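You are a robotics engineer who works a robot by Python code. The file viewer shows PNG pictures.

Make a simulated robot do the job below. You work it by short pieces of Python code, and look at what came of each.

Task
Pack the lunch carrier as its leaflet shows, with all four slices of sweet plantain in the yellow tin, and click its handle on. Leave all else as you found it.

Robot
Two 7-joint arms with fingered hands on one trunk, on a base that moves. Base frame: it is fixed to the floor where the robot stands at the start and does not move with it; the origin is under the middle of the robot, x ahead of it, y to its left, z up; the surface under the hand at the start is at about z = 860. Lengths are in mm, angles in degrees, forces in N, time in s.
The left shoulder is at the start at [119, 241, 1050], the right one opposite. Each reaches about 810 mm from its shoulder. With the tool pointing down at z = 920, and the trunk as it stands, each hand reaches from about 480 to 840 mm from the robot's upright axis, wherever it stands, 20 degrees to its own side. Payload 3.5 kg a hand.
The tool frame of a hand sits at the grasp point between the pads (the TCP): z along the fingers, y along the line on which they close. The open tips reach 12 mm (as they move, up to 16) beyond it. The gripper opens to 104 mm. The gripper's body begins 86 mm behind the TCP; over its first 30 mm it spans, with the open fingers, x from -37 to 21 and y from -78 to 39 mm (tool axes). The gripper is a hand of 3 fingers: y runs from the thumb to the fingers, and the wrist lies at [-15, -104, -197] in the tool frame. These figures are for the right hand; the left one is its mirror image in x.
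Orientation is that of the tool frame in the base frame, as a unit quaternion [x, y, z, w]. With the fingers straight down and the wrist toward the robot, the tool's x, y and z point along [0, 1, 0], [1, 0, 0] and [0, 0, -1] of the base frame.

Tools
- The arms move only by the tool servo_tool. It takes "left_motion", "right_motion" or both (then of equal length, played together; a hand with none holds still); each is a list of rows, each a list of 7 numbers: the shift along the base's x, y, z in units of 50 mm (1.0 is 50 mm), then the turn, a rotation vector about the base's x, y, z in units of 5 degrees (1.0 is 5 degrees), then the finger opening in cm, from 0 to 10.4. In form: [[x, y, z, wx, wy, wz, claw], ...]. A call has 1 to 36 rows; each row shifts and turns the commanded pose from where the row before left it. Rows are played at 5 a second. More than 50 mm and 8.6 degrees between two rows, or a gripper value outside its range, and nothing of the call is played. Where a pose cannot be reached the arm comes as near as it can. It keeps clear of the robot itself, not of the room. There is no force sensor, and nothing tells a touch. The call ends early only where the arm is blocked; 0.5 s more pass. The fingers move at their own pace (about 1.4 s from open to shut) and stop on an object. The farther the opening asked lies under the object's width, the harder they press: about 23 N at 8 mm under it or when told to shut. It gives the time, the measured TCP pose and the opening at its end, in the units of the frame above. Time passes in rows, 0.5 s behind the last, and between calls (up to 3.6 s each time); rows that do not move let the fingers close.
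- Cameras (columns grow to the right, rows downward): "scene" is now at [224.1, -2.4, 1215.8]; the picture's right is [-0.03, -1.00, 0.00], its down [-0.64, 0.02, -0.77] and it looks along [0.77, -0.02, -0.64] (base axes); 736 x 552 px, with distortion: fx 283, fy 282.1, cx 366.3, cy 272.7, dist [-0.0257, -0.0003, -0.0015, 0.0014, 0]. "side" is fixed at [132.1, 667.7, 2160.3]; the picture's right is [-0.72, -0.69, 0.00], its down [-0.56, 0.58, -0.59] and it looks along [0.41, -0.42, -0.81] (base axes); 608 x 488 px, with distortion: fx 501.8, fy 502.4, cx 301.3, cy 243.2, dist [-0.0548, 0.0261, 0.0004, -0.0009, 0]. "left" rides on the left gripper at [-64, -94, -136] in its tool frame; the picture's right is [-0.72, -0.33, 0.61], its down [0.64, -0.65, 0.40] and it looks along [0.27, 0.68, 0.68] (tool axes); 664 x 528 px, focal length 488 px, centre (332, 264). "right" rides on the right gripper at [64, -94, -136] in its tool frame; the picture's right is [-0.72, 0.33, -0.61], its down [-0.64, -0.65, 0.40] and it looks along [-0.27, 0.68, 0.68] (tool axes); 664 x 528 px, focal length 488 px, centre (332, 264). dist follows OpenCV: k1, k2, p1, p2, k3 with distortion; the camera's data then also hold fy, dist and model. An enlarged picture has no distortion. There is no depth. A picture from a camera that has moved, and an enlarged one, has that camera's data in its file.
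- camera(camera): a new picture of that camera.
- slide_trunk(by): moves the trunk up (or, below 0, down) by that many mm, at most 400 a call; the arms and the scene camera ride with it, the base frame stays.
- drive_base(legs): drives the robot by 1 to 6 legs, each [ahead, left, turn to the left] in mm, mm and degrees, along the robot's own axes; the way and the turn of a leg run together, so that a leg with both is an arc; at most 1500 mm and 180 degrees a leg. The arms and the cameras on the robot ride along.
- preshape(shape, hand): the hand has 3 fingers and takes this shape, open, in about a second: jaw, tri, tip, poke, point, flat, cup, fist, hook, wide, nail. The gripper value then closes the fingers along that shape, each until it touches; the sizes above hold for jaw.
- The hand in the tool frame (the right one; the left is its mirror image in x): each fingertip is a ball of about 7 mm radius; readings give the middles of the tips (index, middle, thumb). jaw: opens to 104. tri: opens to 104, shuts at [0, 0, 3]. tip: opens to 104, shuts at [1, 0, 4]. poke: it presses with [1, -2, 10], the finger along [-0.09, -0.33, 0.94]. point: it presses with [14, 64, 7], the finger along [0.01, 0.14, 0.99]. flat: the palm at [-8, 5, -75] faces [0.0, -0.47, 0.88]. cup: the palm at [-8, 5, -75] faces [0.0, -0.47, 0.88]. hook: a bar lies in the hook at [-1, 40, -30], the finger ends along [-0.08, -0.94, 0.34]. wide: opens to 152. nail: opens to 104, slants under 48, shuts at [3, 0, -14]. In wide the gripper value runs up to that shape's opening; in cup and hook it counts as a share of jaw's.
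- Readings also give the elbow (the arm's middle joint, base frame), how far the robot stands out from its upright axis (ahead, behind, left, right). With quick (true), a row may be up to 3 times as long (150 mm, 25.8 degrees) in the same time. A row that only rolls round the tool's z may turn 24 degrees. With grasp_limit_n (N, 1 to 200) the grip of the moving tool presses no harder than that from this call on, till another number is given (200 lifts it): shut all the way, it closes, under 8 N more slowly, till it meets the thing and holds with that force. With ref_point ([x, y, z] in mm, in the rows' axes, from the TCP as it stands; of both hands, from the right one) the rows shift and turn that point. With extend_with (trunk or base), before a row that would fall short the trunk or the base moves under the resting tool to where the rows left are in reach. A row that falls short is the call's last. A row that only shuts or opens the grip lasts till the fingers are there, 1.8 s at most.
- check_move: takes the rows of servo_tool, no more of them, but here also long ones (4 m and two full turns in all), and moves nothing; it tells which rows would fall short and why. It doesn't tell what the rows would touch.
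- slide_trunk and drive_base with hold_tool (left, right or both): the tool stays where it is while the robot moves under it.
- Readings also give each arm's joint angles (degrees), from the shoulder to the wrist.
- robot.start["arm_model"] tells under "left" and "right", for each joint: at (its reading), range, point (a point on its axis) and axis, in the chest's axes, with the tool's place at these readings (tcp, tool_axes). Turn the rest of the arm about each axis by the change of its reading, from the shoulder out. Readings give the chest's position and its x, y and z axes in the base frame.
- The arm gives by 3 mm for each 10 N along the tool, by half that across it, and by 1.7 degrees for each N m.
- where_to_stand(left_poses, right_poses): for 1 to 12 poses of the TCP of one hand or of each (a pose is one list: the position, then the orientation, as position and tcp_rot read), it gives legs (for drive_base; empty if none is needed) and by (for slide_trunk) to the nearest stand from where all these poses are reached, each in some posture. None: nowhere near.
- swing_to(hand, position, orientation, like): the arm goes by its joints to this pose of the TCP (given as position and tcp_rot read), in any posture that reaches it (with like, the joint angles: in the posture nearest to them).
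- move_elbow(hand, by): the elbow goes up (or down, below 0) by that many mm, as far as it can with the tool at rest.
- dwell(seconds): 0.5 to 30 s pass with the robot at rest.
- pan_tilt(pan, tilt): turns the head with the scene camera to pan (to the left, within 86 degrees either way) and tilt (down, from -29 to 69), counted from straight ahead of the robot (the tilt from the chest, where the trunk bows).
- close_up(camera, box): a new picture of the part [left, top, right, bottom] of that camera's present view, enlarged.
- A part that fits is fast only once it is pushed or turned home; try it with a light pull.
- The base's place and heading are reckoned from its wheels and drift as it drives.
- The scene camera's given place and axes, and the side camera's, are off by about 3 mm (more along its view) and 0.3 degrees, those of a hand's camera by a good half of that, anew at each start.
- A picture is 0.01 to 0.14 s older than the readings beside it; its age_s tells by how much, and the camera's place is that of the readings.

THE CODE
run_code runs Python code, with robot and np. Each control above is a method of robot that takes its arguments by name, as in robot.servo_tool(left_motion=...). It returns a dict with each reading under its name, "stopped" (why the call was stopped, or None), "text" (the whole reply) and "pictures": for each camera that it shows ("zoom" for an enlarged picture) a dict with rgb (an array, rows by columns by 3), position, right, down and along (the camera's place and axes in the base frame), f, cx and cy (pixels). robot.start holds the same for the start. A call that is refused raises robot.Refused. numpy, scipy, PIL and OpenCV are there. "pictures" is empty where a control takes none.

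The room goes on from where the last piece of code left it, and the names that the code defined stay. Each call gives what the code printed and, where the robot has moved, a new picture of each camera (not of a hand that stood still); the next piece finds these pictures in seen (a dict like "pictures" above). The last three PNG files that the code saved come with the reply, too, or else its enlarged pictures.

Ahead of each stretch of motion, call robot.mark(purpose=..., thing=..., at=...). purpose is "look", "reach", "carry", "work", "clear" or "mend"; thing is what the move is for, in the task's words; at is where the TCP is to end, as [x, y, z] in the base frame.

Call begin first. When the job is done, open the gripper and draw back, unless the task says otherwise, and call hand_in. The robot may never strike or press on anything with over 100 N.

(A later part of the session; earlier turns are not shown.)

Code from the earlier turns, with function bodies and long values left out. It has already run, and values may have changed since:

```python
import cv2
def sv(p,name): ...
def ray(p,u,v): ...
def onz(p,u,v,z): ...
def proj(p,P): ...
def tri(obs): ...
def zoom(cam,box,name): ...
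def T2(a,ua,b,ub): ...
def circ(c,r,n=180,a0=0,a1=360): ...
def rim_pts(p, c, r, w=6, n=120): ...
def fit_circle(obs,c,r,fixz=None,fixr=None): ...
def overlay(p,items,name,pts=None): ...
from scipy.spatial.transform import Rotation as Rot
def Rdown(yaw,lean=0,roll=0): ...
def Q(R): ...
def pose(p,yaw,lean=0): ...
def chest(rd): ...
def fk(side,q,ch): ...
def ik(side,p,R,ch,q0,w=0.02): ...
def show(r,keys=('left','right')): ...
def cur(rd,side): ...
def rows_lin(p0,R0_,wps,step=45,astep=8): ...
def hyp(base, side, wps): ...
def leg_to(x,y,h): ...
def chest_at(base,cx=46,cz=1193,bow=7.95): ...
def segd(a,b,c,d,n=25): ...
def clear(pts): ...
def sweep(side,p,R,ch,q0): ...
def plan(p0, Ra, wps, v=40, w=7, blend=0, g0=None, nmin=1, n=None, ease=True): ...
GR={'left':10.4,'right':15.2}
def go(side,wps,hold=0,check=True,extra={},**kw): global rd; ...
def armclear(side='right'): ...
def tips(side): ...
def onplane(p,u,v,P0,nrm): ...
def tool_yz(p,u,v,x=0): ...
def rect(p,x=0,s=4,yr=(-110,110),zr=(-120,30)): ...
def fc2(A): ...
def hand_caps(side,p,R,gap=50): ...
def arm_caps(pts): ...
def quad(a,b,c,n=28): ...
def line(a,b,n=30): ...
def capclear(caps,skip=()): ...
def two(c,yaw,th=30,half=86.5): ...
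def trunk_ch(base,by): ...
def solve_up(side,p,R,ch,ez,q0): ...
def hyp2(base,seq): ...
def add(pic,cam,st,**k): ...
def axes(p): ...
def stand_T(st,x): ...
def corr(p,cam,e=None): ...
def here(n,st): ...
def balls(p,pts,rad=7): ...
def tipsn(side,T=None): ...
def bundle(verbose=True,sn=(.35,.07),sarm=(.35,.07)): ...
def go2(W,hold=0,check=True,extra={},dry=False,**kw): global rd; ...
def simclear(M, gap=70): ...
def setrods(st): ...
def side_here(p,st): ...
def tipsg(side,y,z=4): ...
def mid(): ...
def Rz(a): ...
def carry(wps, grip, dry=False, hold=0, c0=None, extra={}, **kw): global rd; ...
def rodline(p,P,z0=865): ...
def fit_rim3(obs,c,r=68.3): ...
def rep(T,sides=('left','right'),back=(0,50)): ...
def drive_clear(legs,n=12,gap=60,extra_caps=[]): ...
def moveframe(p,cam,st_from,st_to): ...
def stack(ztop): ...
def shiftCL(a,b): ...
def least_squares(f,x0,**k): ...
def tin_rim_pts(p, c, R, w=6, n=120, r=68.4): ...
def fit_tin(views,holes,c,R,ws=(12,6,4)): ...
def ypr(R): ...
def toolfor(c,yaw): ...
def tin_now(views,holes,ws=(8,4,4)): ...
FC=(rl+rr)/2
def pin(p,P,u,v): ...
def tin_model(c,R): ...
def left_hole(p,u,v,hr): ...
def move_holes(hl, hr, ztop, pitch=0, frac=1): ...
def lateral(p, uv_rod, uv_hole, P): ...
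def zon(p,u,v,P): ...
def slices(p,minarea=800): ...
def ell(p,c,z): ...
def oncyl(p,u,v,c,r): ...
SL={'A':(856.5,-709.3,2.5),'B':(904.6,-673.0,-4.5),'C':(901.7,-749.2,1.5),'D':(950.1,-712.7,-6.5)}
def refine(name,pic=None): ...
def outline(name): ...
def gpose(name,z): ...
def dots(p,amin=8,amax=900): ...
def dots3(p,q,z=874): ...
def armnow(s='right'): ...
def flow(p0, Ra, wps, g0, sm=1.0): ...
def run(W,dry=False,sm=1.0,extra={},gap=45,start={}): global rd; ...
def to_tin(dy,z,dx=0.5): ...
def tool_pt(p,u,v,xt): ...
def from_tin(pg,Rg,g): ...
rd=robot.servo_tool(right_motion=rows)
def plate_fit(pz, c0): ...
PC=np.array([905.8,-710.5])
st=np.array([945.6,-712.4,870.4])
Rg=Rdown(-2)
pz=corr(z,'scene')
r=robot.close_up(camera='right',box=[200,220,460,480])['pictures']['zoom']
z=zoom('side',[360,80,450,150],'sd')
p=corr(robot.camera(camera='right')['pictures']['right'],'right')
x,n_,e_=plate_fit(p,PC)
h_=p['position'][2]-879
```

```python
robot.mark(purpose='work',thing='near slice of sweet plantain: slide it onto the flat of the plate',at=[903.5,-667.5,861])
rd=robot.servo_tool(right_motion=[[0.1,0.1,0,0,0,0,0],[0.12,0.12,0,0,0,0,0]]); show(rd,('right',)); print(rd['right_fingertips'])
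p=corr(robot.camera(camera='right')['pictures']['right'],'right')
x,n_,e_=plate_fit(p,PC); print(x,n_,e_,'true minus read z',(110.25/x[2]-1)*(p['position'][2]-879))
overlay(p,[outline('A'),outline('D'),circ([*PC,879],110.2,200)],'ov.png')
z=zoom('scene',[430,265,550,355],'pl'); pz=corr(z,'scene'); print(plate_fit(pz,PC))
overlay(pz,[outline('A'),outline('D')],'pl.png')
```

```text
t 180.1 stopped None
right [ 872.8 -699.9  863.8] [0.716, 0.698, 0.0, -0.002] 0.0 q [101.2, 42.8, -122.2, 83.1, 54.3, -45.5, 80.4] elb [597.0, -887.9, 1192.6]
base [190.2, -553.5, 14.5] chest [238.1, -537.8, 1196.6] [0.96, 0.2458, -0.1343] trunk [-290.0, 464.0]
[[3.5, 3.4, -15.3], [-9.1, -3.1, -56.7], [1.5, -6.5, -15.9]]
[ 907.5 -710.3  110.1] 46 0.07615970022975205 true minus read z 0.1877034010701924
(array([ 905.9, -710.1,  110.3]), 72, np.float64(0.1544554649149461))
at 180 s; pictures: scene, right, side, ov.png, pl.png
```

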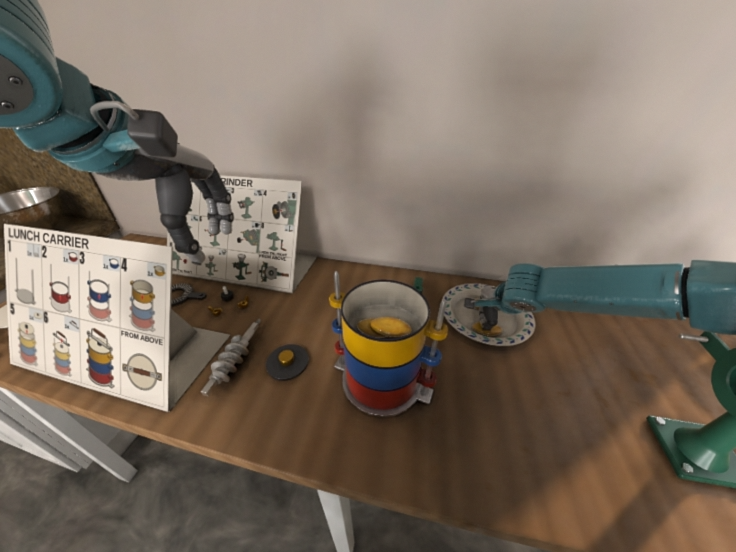

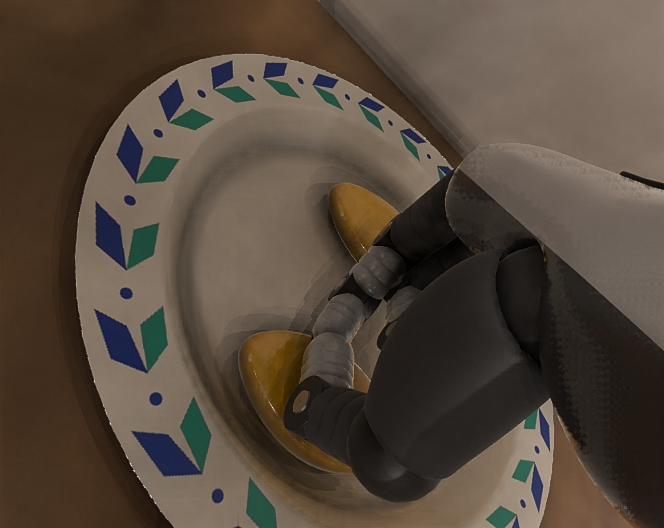

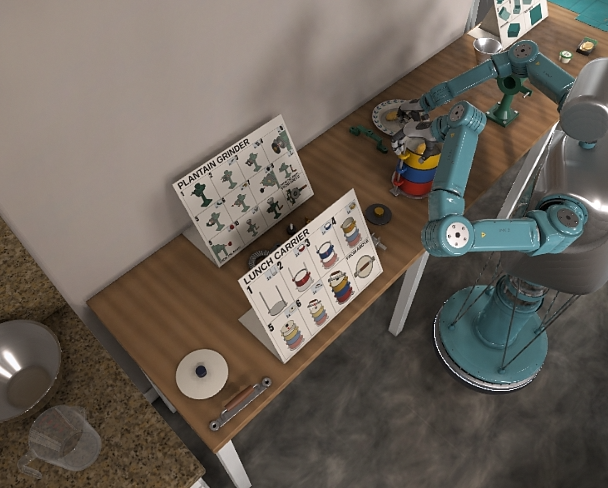

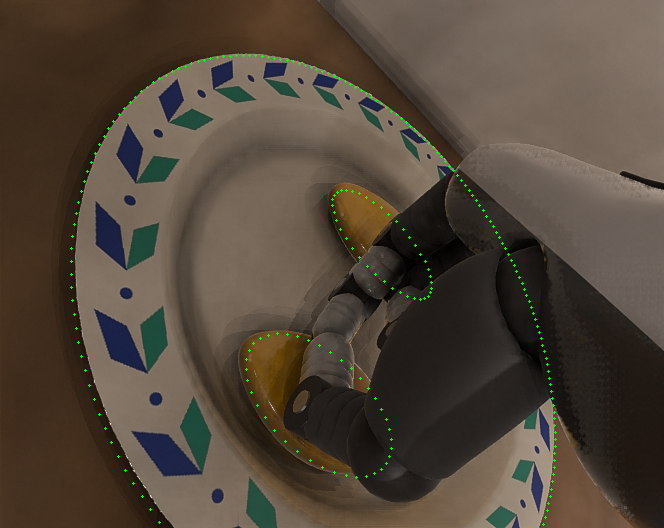

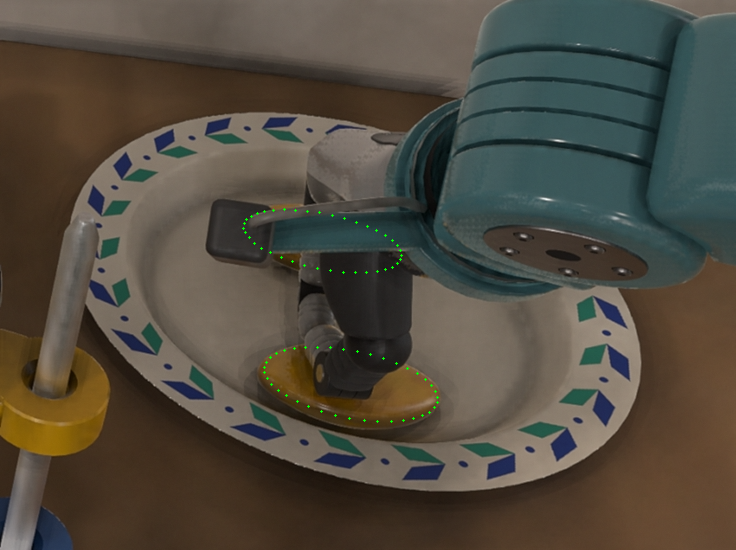

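```python
SL['D']=(941.3,-709.6,-5)
robot.mark(purpose='reach',thing='third slice of sweet plantain',at=[937,-710.5,854.5])
Rg=Rdown(-5)
run({'right':[((875,-700,876),Rg,0.5,12),((935,-710,880),Rg,4.3,15),((939.5,-710.8,872),Rg,4.3,8)]},sm=0.5,start={'right':(871.3,-700.2,861.5)})
def true_pose():
    p=corr(robot.camera(camera='right')['pictures']['right'],'right')
    x,n_,e_=plate_fit(p,PC); k=110.25/x[2]; o=p['position']
    c=o+(np.array([x[0],x[1],879])-o)*k; d=np.array([*PC,879])-c
    print('plate fit',x,n_,round(e_,2),'true minus read',d,'true TCP',cur(rd,'right')[0]+d)
    p['position']=o+d; return p,cur(rd,'right')[0]+d
z=zoom('scene',[430,265,550,355],'pl'); pz=corr(z,'scene'); x=plate_fit(pz,PC); print(x); PC=x[0][:2]
for c in slices(pz,600): print(ell(pz,c,867.3))
p,tp=true_pose()
overlay(p,[outline('A'),outline('D'),circ([*PC,879],110.2,200)],'ov.png')
```

```text
t 182.1 stopped None
right [ 938.7 -707.8  870.4] [0.738, 0.675, -0.002, 0.0] 43.6 q [97.7, 33.5, -119.2, 58.8, 69.7, -42.0, 63.7] elb [610.3, -840.4, 1174.6]
base [190.2, -553.5, 14.5] chest [238.9, -537.9, 1195.3] [0.9598, 0.2458, -0.1359] trunk [-290.0, 464.0]
right rows 8 target [ 939.5 -710.8  872. ] tips [[0.8, 29.2, -13.7], [-8.0, -2.6, -47.3], [1.2, -29.0, -14.9]]
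(array([ 905.8, -710.1,  110.2]), 71, np.float64(0.13477468531247894))
[ 856.6 -707.7   65.2   39.4   -3.2]
[ 830.6 -592.9   66.5   45.8  -88. ]
[ 943.7 -697.4   43.1   35.1   30.6]
plate fit [ 905.7 -711.5  111. ] 25 0.16 true minus read [ 0.5  0.9 -0.8] true TCP [ 939.2 -706.9  869.6]
at 182 s; pictures: scene, right, side, pl.png, ov.png
```

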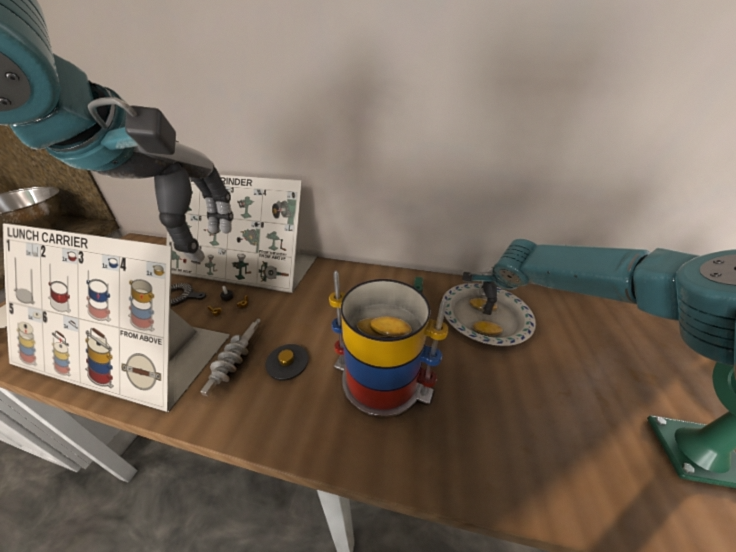

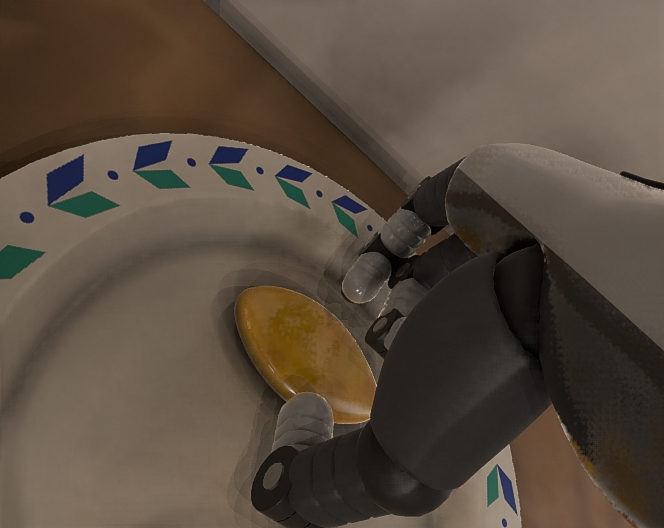

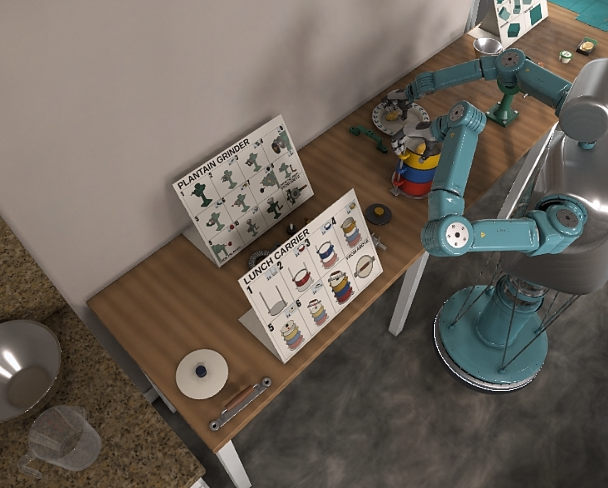

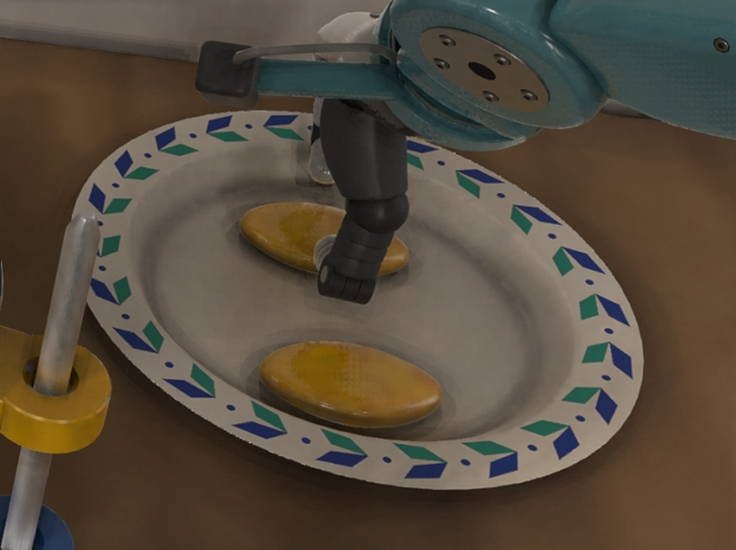

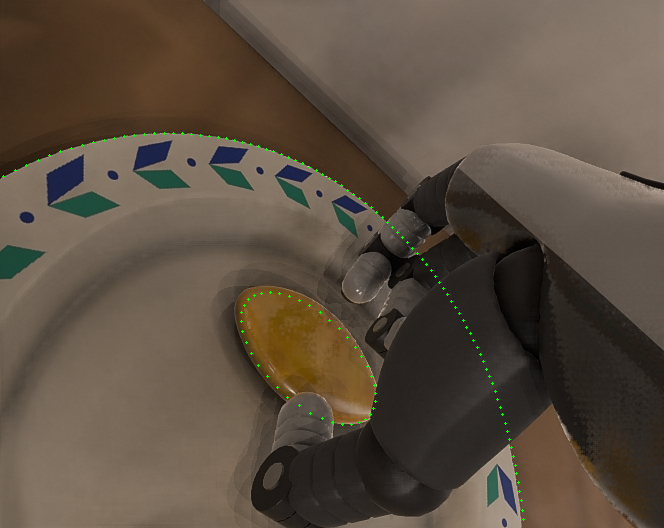

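```python
SL['D']=(942,-708.8,-5)
run({'right':[((940,-709.8,859),Rg,4.3,6),((936,-709.6,855),Rg,4.3,4)]},sm=0.5,start={'right':(939,-707.5,870)})
z=zoom('scene',[430,265,550,355],'pl'); pz=corr(z,'scene'); x=plate_fit(pz,PC); print(x)
overlay(pz,[circ([*PC,879],110.2,120)],'pl.png')
p,tp=true_pose()
overlay(p,[outline('A'),outline('D'),circ([*PC,879],110.2,200)],'ov.png')
```

```text
t 183.3 stopped None
right [ 938.1 -712.4  856.2] [0.739, 0.674, 0.003, -0.001] 43.5 q [95.8, 33.8, -119.2, 58.3, 68.1, -40.2, 65.1] elb [610.2, -843.8, 1170.8]
base [190.2, -553.5, 14.5] chest [238.8, -537.9, 1195.3] [0.9598, 0.2458, -0.1358] trunk [-290.0, 464.0]
right rows 5 target [ 936.  -709.6  855. ] tips [[0.8, 29.2, -13.7], [-8.0, -2.6, -47.3], [1.2, -29.0, -14.9]]
(array([ 905.8, -710.1,  110.2]), 69, np.float64(0.2164797651214343))
plate fit [ 906.  -711.   109.3] 26 0.12 true minus read [-0.7  1.5  1. ] true TCP [ 937.4 -710.9  857.2]
at 183 s; pictures: scene, right, side, pl.png, ov.png
```

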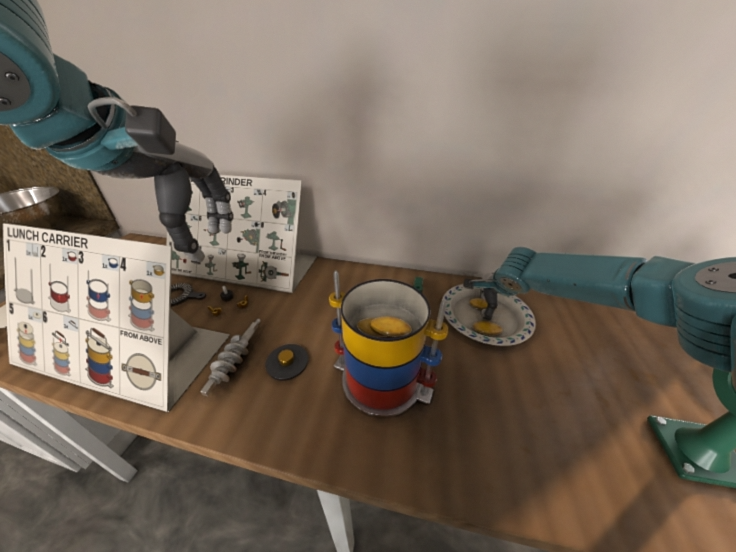

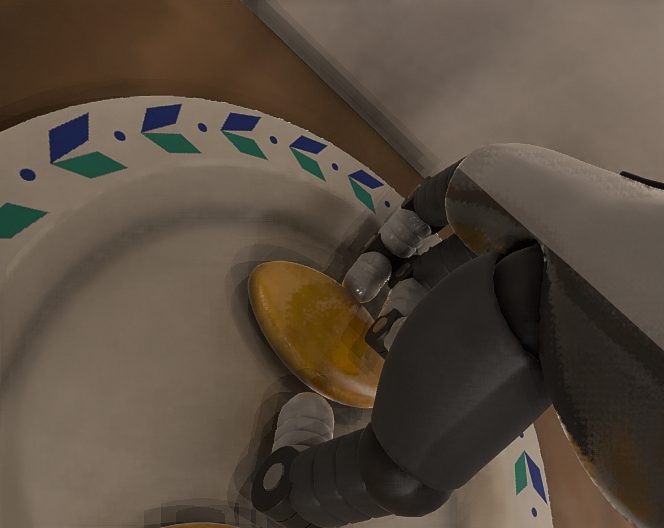

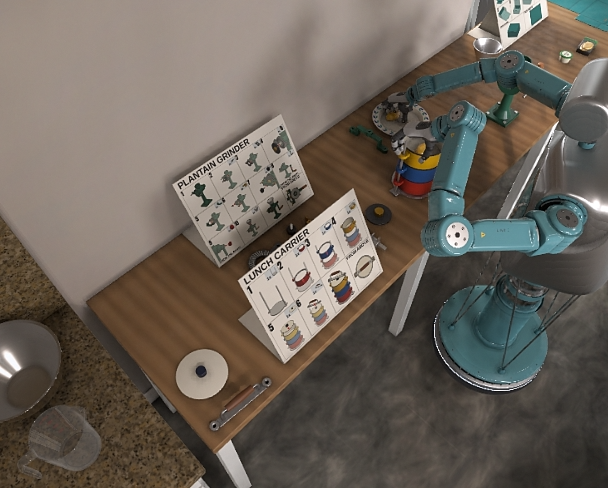

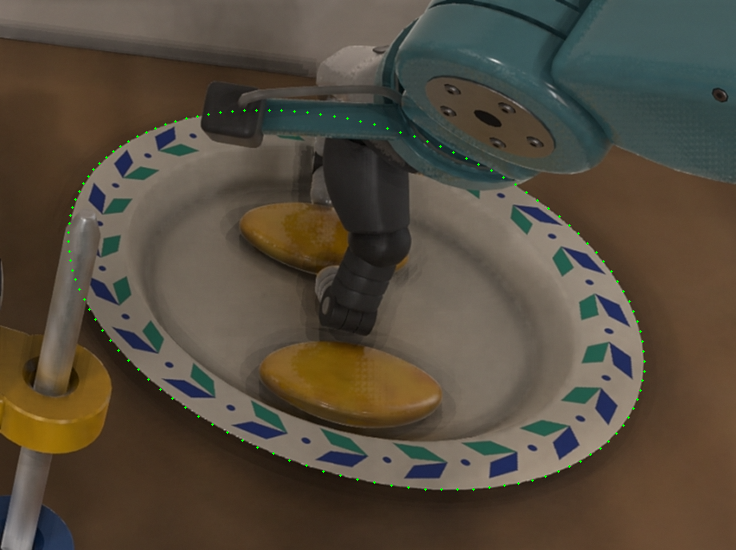

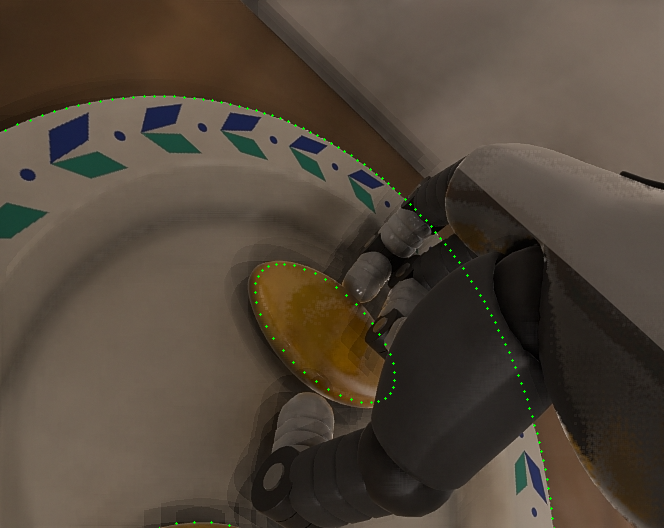

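```python
rd=robot.servo_tool(right_motion=[[0,0,-0.025,0,0,0,4.3],[0,0,0,0,0,0,0],[0,0,0,0,0,0,0]],grasp_limit_n=5); GR['right']=0; show(rd,('right',)); print(rd['right_fingertips'])
if rd['right_grip_width']>25:
    robot.mark(purpose='carry',thing='third slice of sweet plantain into the yellow tin',at=[float(FC[0]),float(FC[1])+9,1011])
    rd=robot.servo_tool(right_motion=[[0,0,.16,0,0,0,0]]*4); show(rd,('right',)); print(rd['right_fingertips'])
    p,tp=true_pose()
z=zoom('scene',[330,265,450,355],'ty')
```

```text
t 185.3 stopped None
right [ 937.4 -712.7  855.9] [0.739, 0.674, 0.003, -0.001] 32.2 q [95.7, 33.8, -119.2, 58.3, 68.0, -40.1, 65.1] elb [608.4, -839.9, 1167.6]
base [190.2, -553.5, 14.5] chest [238.6, -537.8, 1195.3] [0.9598, 0.2458, -0.1357] trunk [-290.0, 464.0]
[[2.3, 23.3, -14.4], [-7.4, -2.7, -55.6], [1.4, -25.9, -14.6]]
t 186.7 stopped None
right [ 936.2 -711.1  887.8] [0.739, 0.674, 0.002, -0.002] 32.0 q [100.1, 35.3, -119.9, 62.0, 69.7, -42.8, 64.5] elb [606.7, -850.0, 1189.0]
base [190.2, -553.5, 14.5] chest [239.1, -537.6, 1197.5] [0.9599, 0.2458, -0.1351] trunk [-290.0, 464.0]
[[1.8, 23.2, -14.4], [-7.8, -2.6, -57.1], [2.1, -23.8, -15.0]]
plate fit [ 906.6 -712.   110.8] 25 0.15 true minus read [-0.5  1.5 -0.8] true TCP [ 935.7 -709.6  887. ]
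at 187 s; pictures: scene, right, side, ty.png
```

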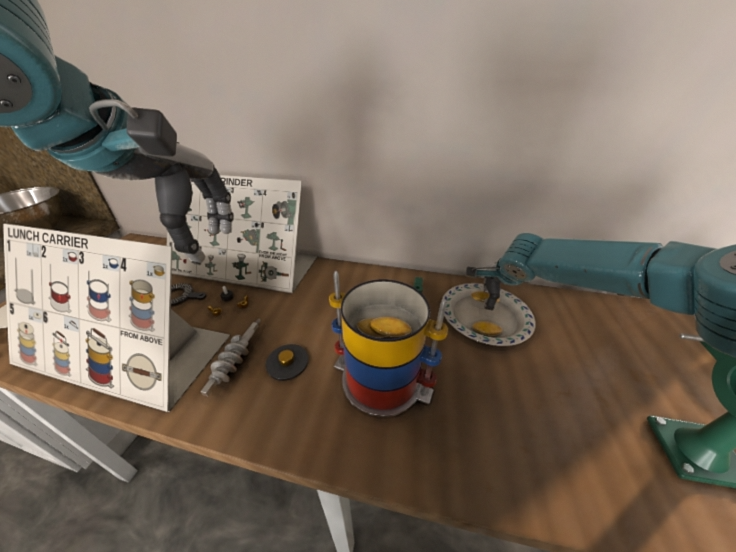

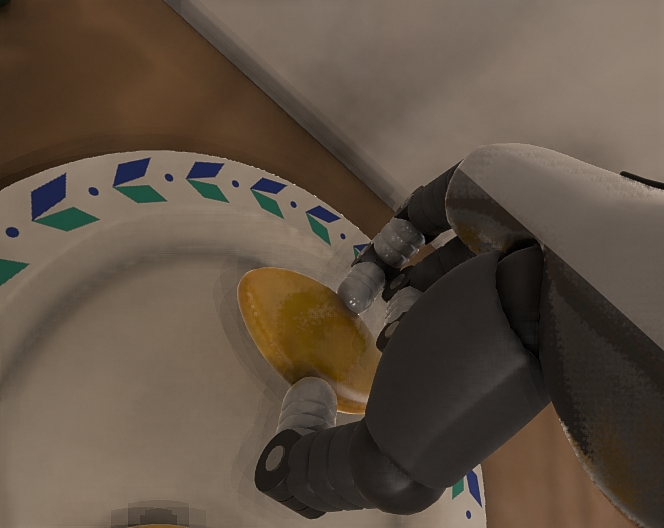

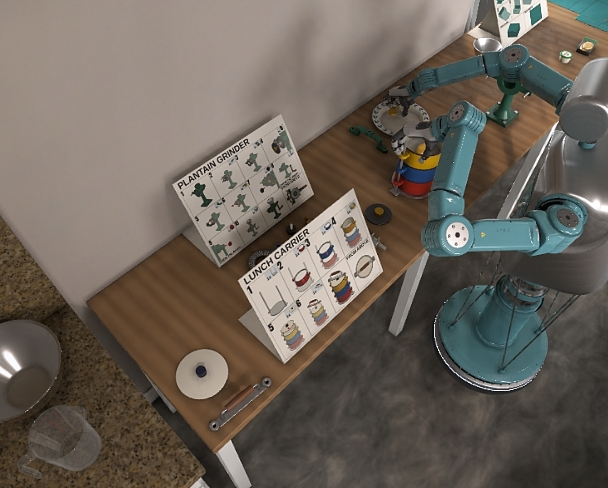

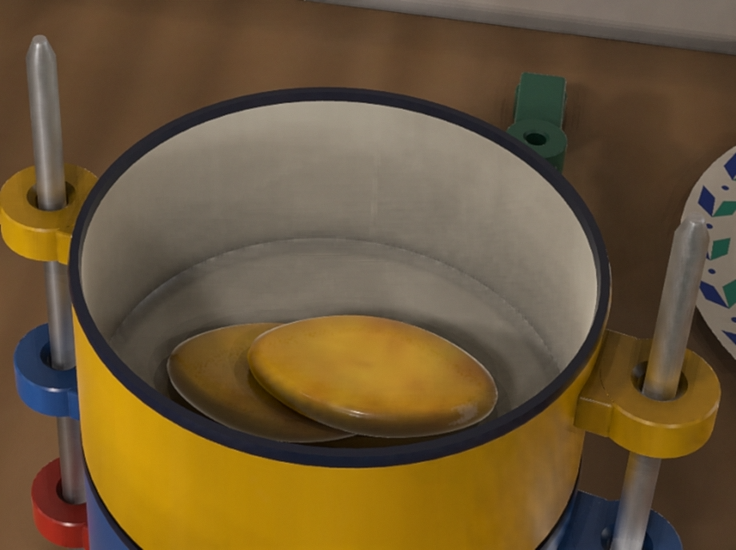

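```python
R_=Rdown(-3)
run({'right':to_tin(6,1012.5)},start={'right':(935.9,-710.3,887.2)})
```

```text
t 191.0 stopped None
right [ 681.9 -477.2 1013.9] [0.726, 0.687, 0.0, 0.005] 32.1 q [123.5, 14.4, -113.7, 109.9, 72.6, -80.0, 114.6] elb [594.6, -747.3, 1310.8]
base [190.2, -553.5, 14.5] chest [238.8, -537.4, 1194.1] [0.9597, 0.2457, -0.1365] trunk [-290.0, 464.0]
right rows 20 target [ 681.  -475.7 1012.5] tips [[1.8, 23.2, -14.4], [-7.8, -2.6, -57.1], [2.1, -23.8, -15.0]]
at 191 s; pictures: scene, right, side
```

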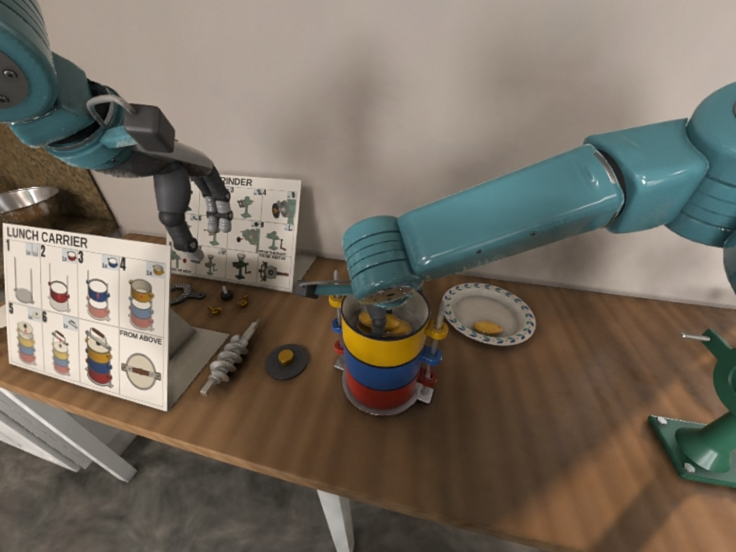

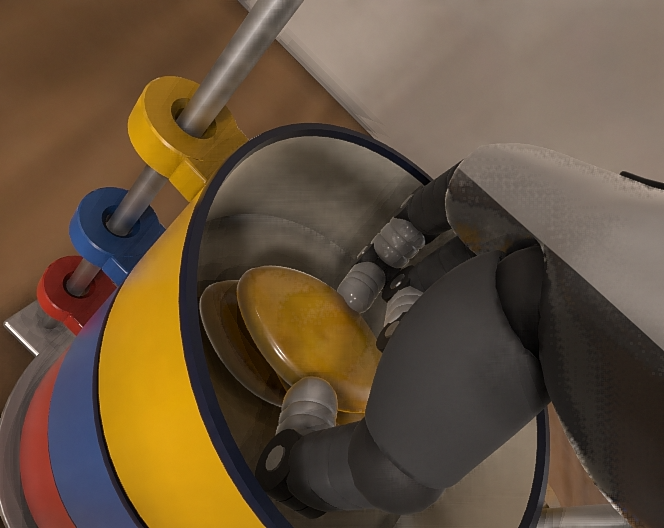

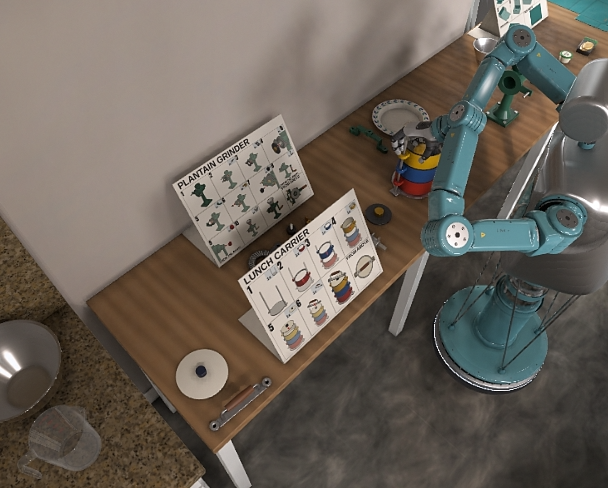

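```python
z=zoom('scene',[430,265,550,355],'pl'); pz=corr(z,'scene'); x=plate_fit(pz,PC); print(x); PC=x[0][:2]
for c in slices(pz,600): print(ell(pz,c,867.3))
robot.mark(purpose='clear',thing='third slice of sweet plantain in the yellow tin',at=[float(FC[0]),float(FC[1])+4,1085])
rd=robot.servo_tool(right_motion=[[0,0,0,0,0,0,4.3]]); GR['right']=4.3; show(rd,('right',))
robot.mark(purpose='reach',thing='last slice of sweet plantain',at=[876,-709,876])
Rg=Rdown(0); pg=np.array([876,-709,900.])
w=from_tin(pg,Rg,7.5); w[2]=(w[2][0],w[2][1],4.6,w[2][3])
run({'right':w},dry=True,gap=60)
run({'right':w})
p,tp=true_pose()
print(refine('A',robot.camera(camera='right')['pictures']['right']))
z=zoom('side',[360,80,450,150],'sd')
```

```text
(array([ 905.9, -710. ,  110.3]), 87, np.float64(0.20360779389763195))
[ 856.5 -707.8   64.8   42.8    3.6]
[ 831.  -592.8   66.7   45.7  -87.3]
t 192.3 stopped None
right [ 681.5 -478.  1012.1] [0.727, 0.687, -0.001, 0.005] 42.9 q [123.4, 14.4, -113.8, 110.0, 72.6, -80.0, 114.6] elb [595.9, -744.2, 1309.4]
base [190.2, -553.5, 14.5] chest [239.0, -537.3, 1194.0] [0.9596, 0.2457, -0.1368] trunk [-290.0, 464.0]
17 rows every row is in reach
right {'rodL': 54, 'rodR': 49, 'leaf1': 280, 'leaf2': 342, 'grinder': 57, 'wall': 140, 'pins': 81, 'stack': 5, 'jug': 1126} q [ 107.   46. -123.   86.   60.  -46.   74.] elbow [ 588. -901. 1213.]
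[[682.0, -478.0, 1018.0], [682.0, -478.0, 1037.0], [682.0, -479.0, 1062.0], [690.0, -481.0, 1082.0], [714.0, -485.0, 1092.0], [746.0, -497.0, 1093.0], [774.0, -519.0, 1087.0], [800.0, -545.0, 1079.0], [823.0, -571.0, 1068.0], [837.0, -597.0, 1047.0], [846.0, -623.0, 1021.0], [854.0, -649.0, 994.0], [863.0, -675.0, 968.0], [869.0, -694.0, 943.0], [873.0, -703.0, 921.0], [875.0, -708.0, 905.0], [876.0, -709.0, 900.0]]
t 196.7 stopped None
right [ 876.3 -709.8  899.4] [0.706, 0.708, 0.0, -0.002] 74.5 q [104.0, 45.6, -120.2, 84.2, 58.6, -46.4, 72.8] elb [586.3, -901.3, 1212.3]
base [190.2, -553.5, 14.5] chest [238.7, -537.9, 1201.9] [0.9605, 0.246, -0.1304] trunk [-290.0, 464.0]
right rows 17 target [ 876. -709.  900.] tips [[0.2, 44.1, 4.1], [-8.9, -3.0, -46.2], [0.6, -44.8, 3.7]]
plate fit [ 906.2 -710.1  109.9] 33 0.16 true minus read [-0.8  0.4  0.6] true TCP [ 875.5 -709.4  900. ]
  seen [ 858.8 -703.6   56.5   38.    12.2]
None
at 197 s; pictures: scene, right, side, pl.png, sd.png
```

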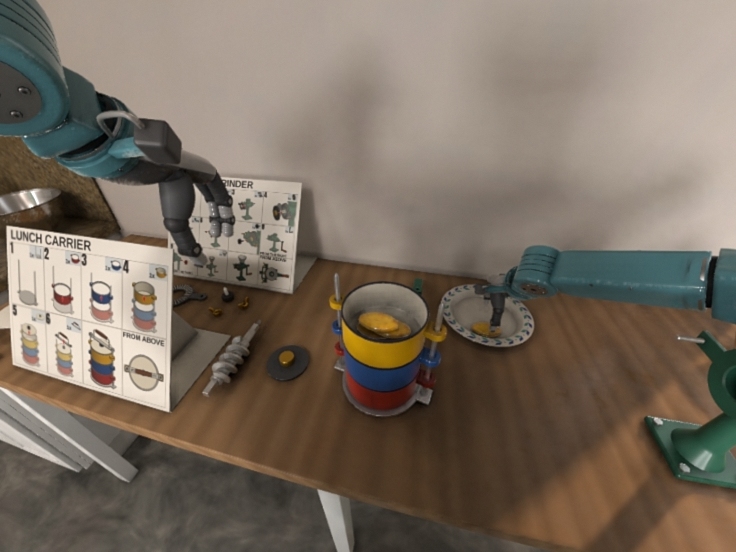

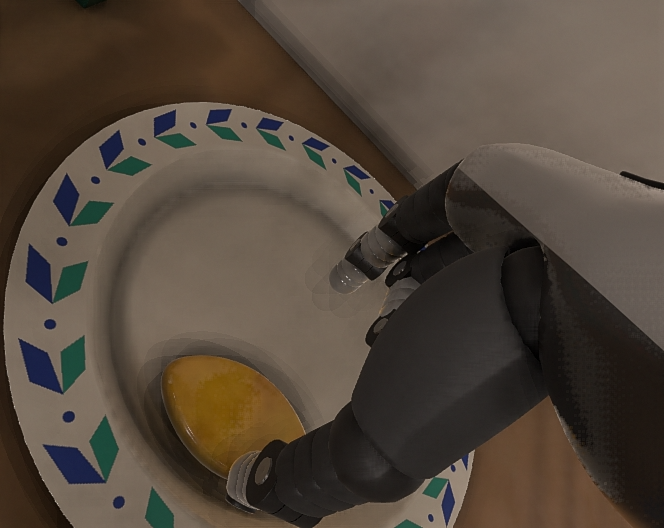

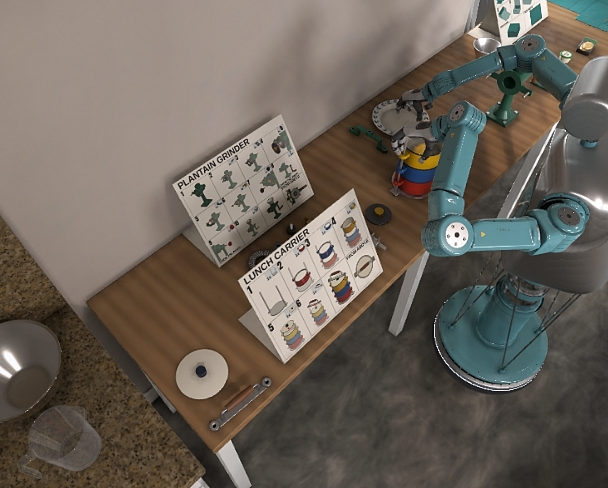

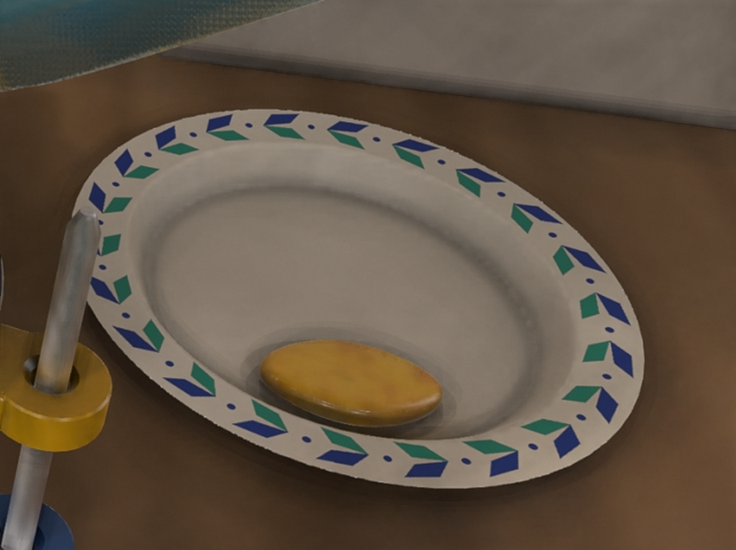

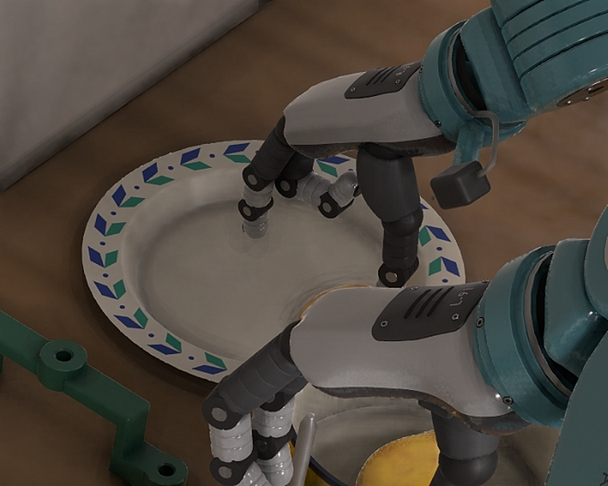

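```python
robot.mark(purpose='work',thing='last slice of sweet plantain: push it onto the flat of the plate',at=[920,-708.4,875])
run({'right':[((876.5,-708.4,886),Rg,7.5,12),((877,-708.4,879.5),Rg,7.5,6),((883,-708.4,875.3),Rg,7.5,5),((920,-708.4,875),Rg,7.5,11)]},sm=0.5,start={'right':(875.8,-709.4,899.8)})
z=zoom('scene',[430,265,550,355],'pl'); pz=corr(z,'scene'); x=plate_fit(pz,PC); print(x); PC=x[0][:2]
for c in slices(pz,600): print(ell(pz,c,867.3))
p,tp=true_pose()
for c in slices(p,600): print(ell(p,c,867.3))
```

```text
t 198.8 stopped None
right [ 920.2 -707.1  876.6] [0.706, 0.708, 0.0, -0.002] 74.5 q [97.3, 37.9, -117.5, 65.9, 66.2, -40.5, 62.1] elb [603.3, -863.6, 1186.1]
base [190.2, -553.5, 14.5] chest [238.7, -538.0, 1201.9] [0.9605, 0.246, -0.1304] trunk [-290.0, 464.0]
right rows 9 target [ 920.  -708.4  875. ] tips [[0.2, 44.1, 4.1], [-8.9, -3.0, -46.2], [-0.2, -46.1, 3.3]]
(array([ 906. , -710.1,  110.2]), 71, np.float64(0.13908827587792416))
[ 828.3 -593.1   65.9   43.4  -89.5]
[ 901.9 -693.9   41.1   29.9   57.1]
plate fit [ 906.3 -710.1  109.1] 27 0.09 true minus read [-1.2  0.7  1.4] true TCP [ 919.  -706.4  878. ]
[ 902.9 -700.8   52.9   33.7   24.3]
at 199 s; pictures: scene, right, side, pl.png
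```

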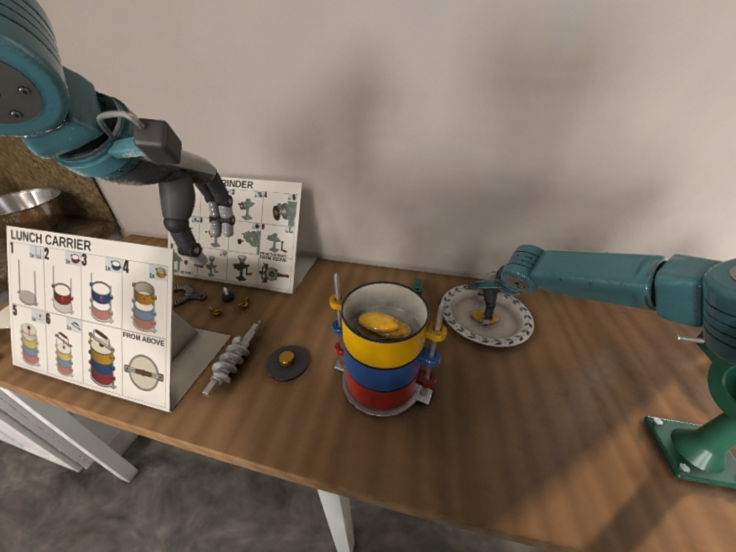

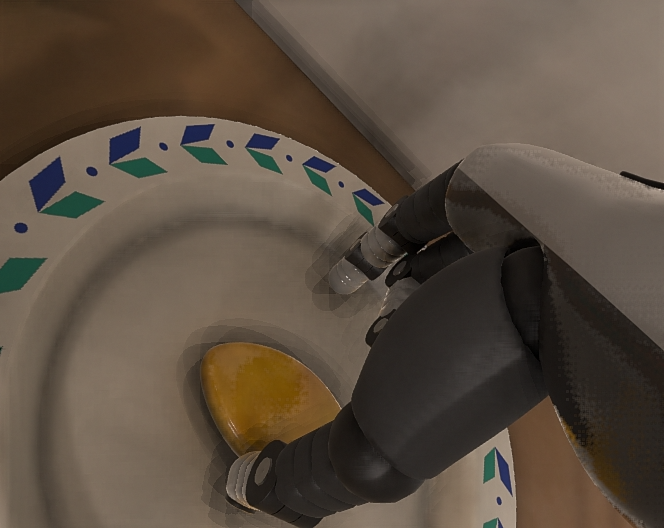

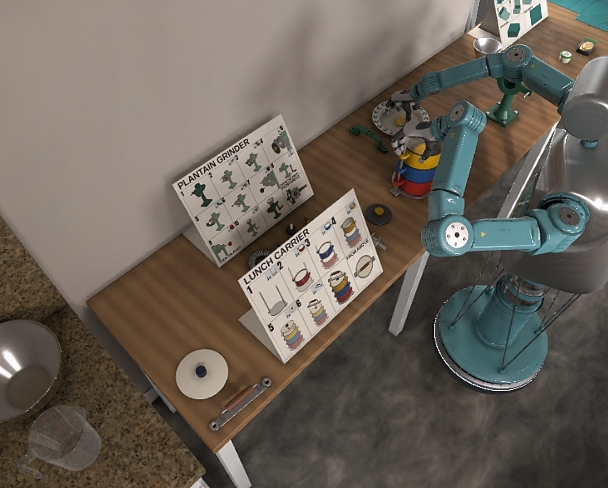

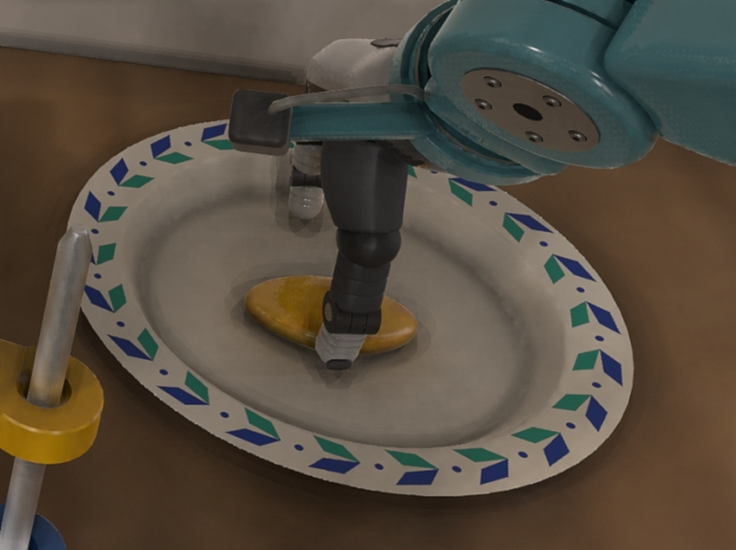

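```python
def fit_slice(pz,g,z=867.3):
    hsv=cv2.cvtColor(pz['rgb'],cv2.COLOR_RGB2HSV); m=((hsv[...,0]>10)&(hsv[...,0]<28)&(hsv[...,1]>150)&(hsv[...,2]>70)).astype(np.uint8)
    m=cv2.morphologyEx(m,cv2.MORPH_OPEN,np.ones((3,3)))
    P=np.concatenate([c[:,0] for c in cv2.findContours(m,cv2.RETR_EXTERNAL,cv2.CHAIN_APPROX_NONE)[0] if len(c)>60])
    P=np.array([onz(pz,u,v,z)[:2] for u,v in P[::2]]); P=P[np.linalg.norm(P-g[:2],axis=1)<42]
    def f(x):
        q=(P-x[:2])@Rz(x[2])[:2,:2]; return (np.hypot(q[:,0]/x[3],q[:,1]/32.3)-1)*24
    s=least_squares(f,[*g,20.5],loss='cauchy',f_scale=.5); return s.x
print(fit_slice(pz,np.array([898,-709,0.])),fit_slice(p,np.array([898,-709,0.])))
```

```text
[ 899.1 -708.4   -3.7   19.2] [ 900.8 -708.3    0.8   19. ]
at 199 s; pictures: none, as the robot has not moved
```

```python
SL['A']=(899.8,-708.4,-1.5); Rg=Rdown(-1.5)
robot.mark(purpose='reach',thing='last slice of sweet plantain',at=[900,-709.7,854.5])
run({'right':[((912,-708,881),Rg,6.5,8),((900,-709.7,879),Rg,4.6,8),((900,-709.7,872),Rg,4.6,5)]},sm=0.5,start={'right':(919.6,-707.2,876.6)})
p,tp=true_pose(); print(fit_slice(p,np.array([899,-709,0.])))
overlay(p,[outline('A')],'ov.png')
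```

```text
t 200.5 stopped None
right [ 901.2 -710.3  870.9] [0.716, 0.698, -0.001, 0.0] 42.4 q [98.0, 41.0, -118.0, 73.5, 59.7, -43.3, 70.2] elb [598.4, -877.9, 1187.6]
base [190.2, -553.5, 14.5] chest [238.7, -537.9, 1201.9] [0.9605, 0.246, -0.1304] trunk [-296.0, 458.0]
right rows 6 target [ 900.  -709.7  872. ] tips [[1.8, 29.1, -13.3], [-9.3, -3.7, -49.2], [0.9, -29.4, -14.0]]
plate fit [ 905.  -710.9  108.9] 30 0.12 true minus read [-0.3  1.6  1.6] true TCP [ 900.9 -708.7  872.5]
[ 900.  -708.    -2.5   19.3]
at 200 s; pictures: scene, right, side, ov.png
```

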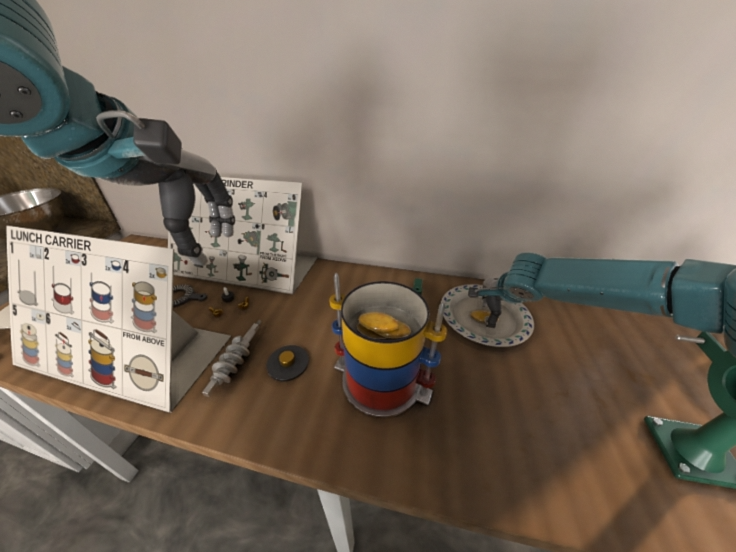

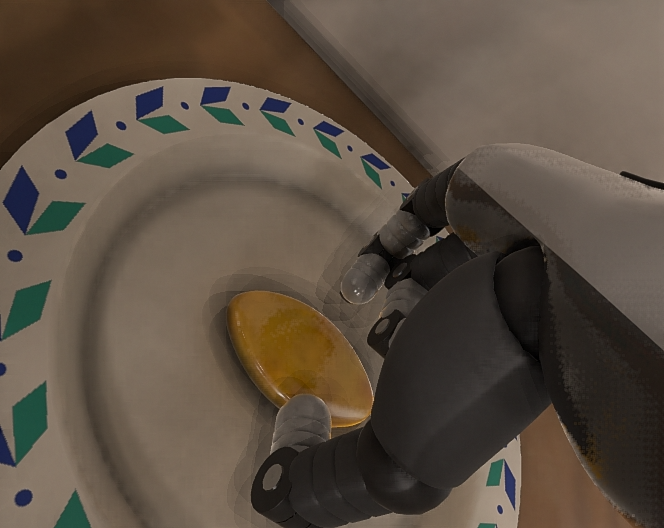

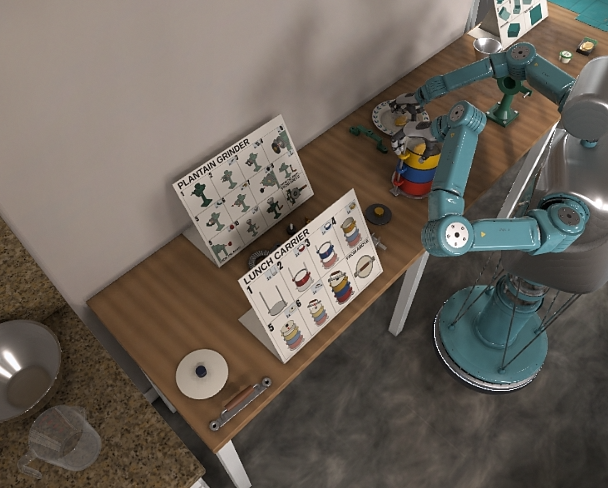

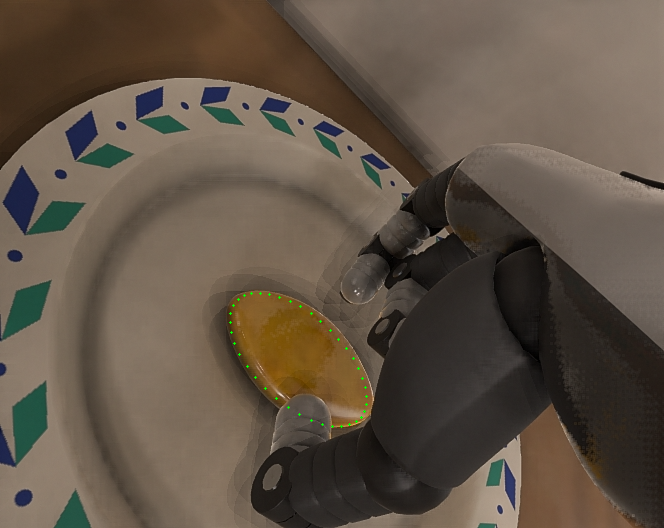

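```python
rd=robot.servo_tool(right_motion=[[-0.01,-0.005,-0.14,0,0,0,4.6],[-0.005,-0.005,-0.14,0,0,0,4.6],[0,0,-0.075,0,0,0,4.6],[0,0,0,0,0,0,4.6],[0,0,0,0,0,0,0],[0,0,0,0,0,0,0]],grasp_limit_n=5); GR['right']=0; show(rd,('right',)); print(rd['right_fingertips'])
if rd['right_grip_width']>25:
    robot.mark(purpose='carry',thing='last slice of sweet plantain into the yellow tin',at=[float(FC[0]),float(FC[1])-6,1021])
    rd=robot.servo_tool(right_motion=[[0,0,.16,0,0,0,0]]*4); show(rd,('right',)); print(rd['right_fingertips'])
    p,tp=true_pose()
z=zoom('scene',[330,265,450,355],'ty'); z2=zoom('side',[385,125,455,185],'sd')
```

```text
t 202.3 stopped None
right [ 899.1 -709.9  852.7] [0.716, 0.698, -0.001, 0.0] 36.1 q [95.6, 40.3, -117.8, 71.9, 58.2, -41.8, 71.2] elb [596.2, -875.5, 1175.9]
base [190.2, -553.5, 14.5] chest [238.7, -537.8, 1201.9] [0.9605, 0.246, -0.1304] trunk [-290.0, 464.0]
[[1.4, 24.2, -13.6], [-9.3, -3.7, -49.2], [0.7, -27.0, -14.9]]
t 203.5 stopped None
right [ 899.7 -712.5  883.8] [0.716, 0.698, -0.001, 0.0] 31.6 q [99.0, 42.3, -116.5, 75.1, 60.2, -45.2, 68.9] elb [593.1, -883.3, 1192.8]
base [190.2, -553.5, 14.5] chest [238.7, -537.9, 1201.9] [0.9605, 0.246, -0.1303] trunk [-290.0, 464.0]
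[[1.4, 23.5, -13.3], [-8.6, -2.7, -56.7], [1.6, -24.8, -13.8]]
plate fit [ 907.1 -711.4  109.7] 30 0.1 true minus read [-1.7  1.6  0.7] true TCP [ 898.  -710.9  884.5]
at 203 s; pictures: scene, right, side, ty.png, sd.png
```

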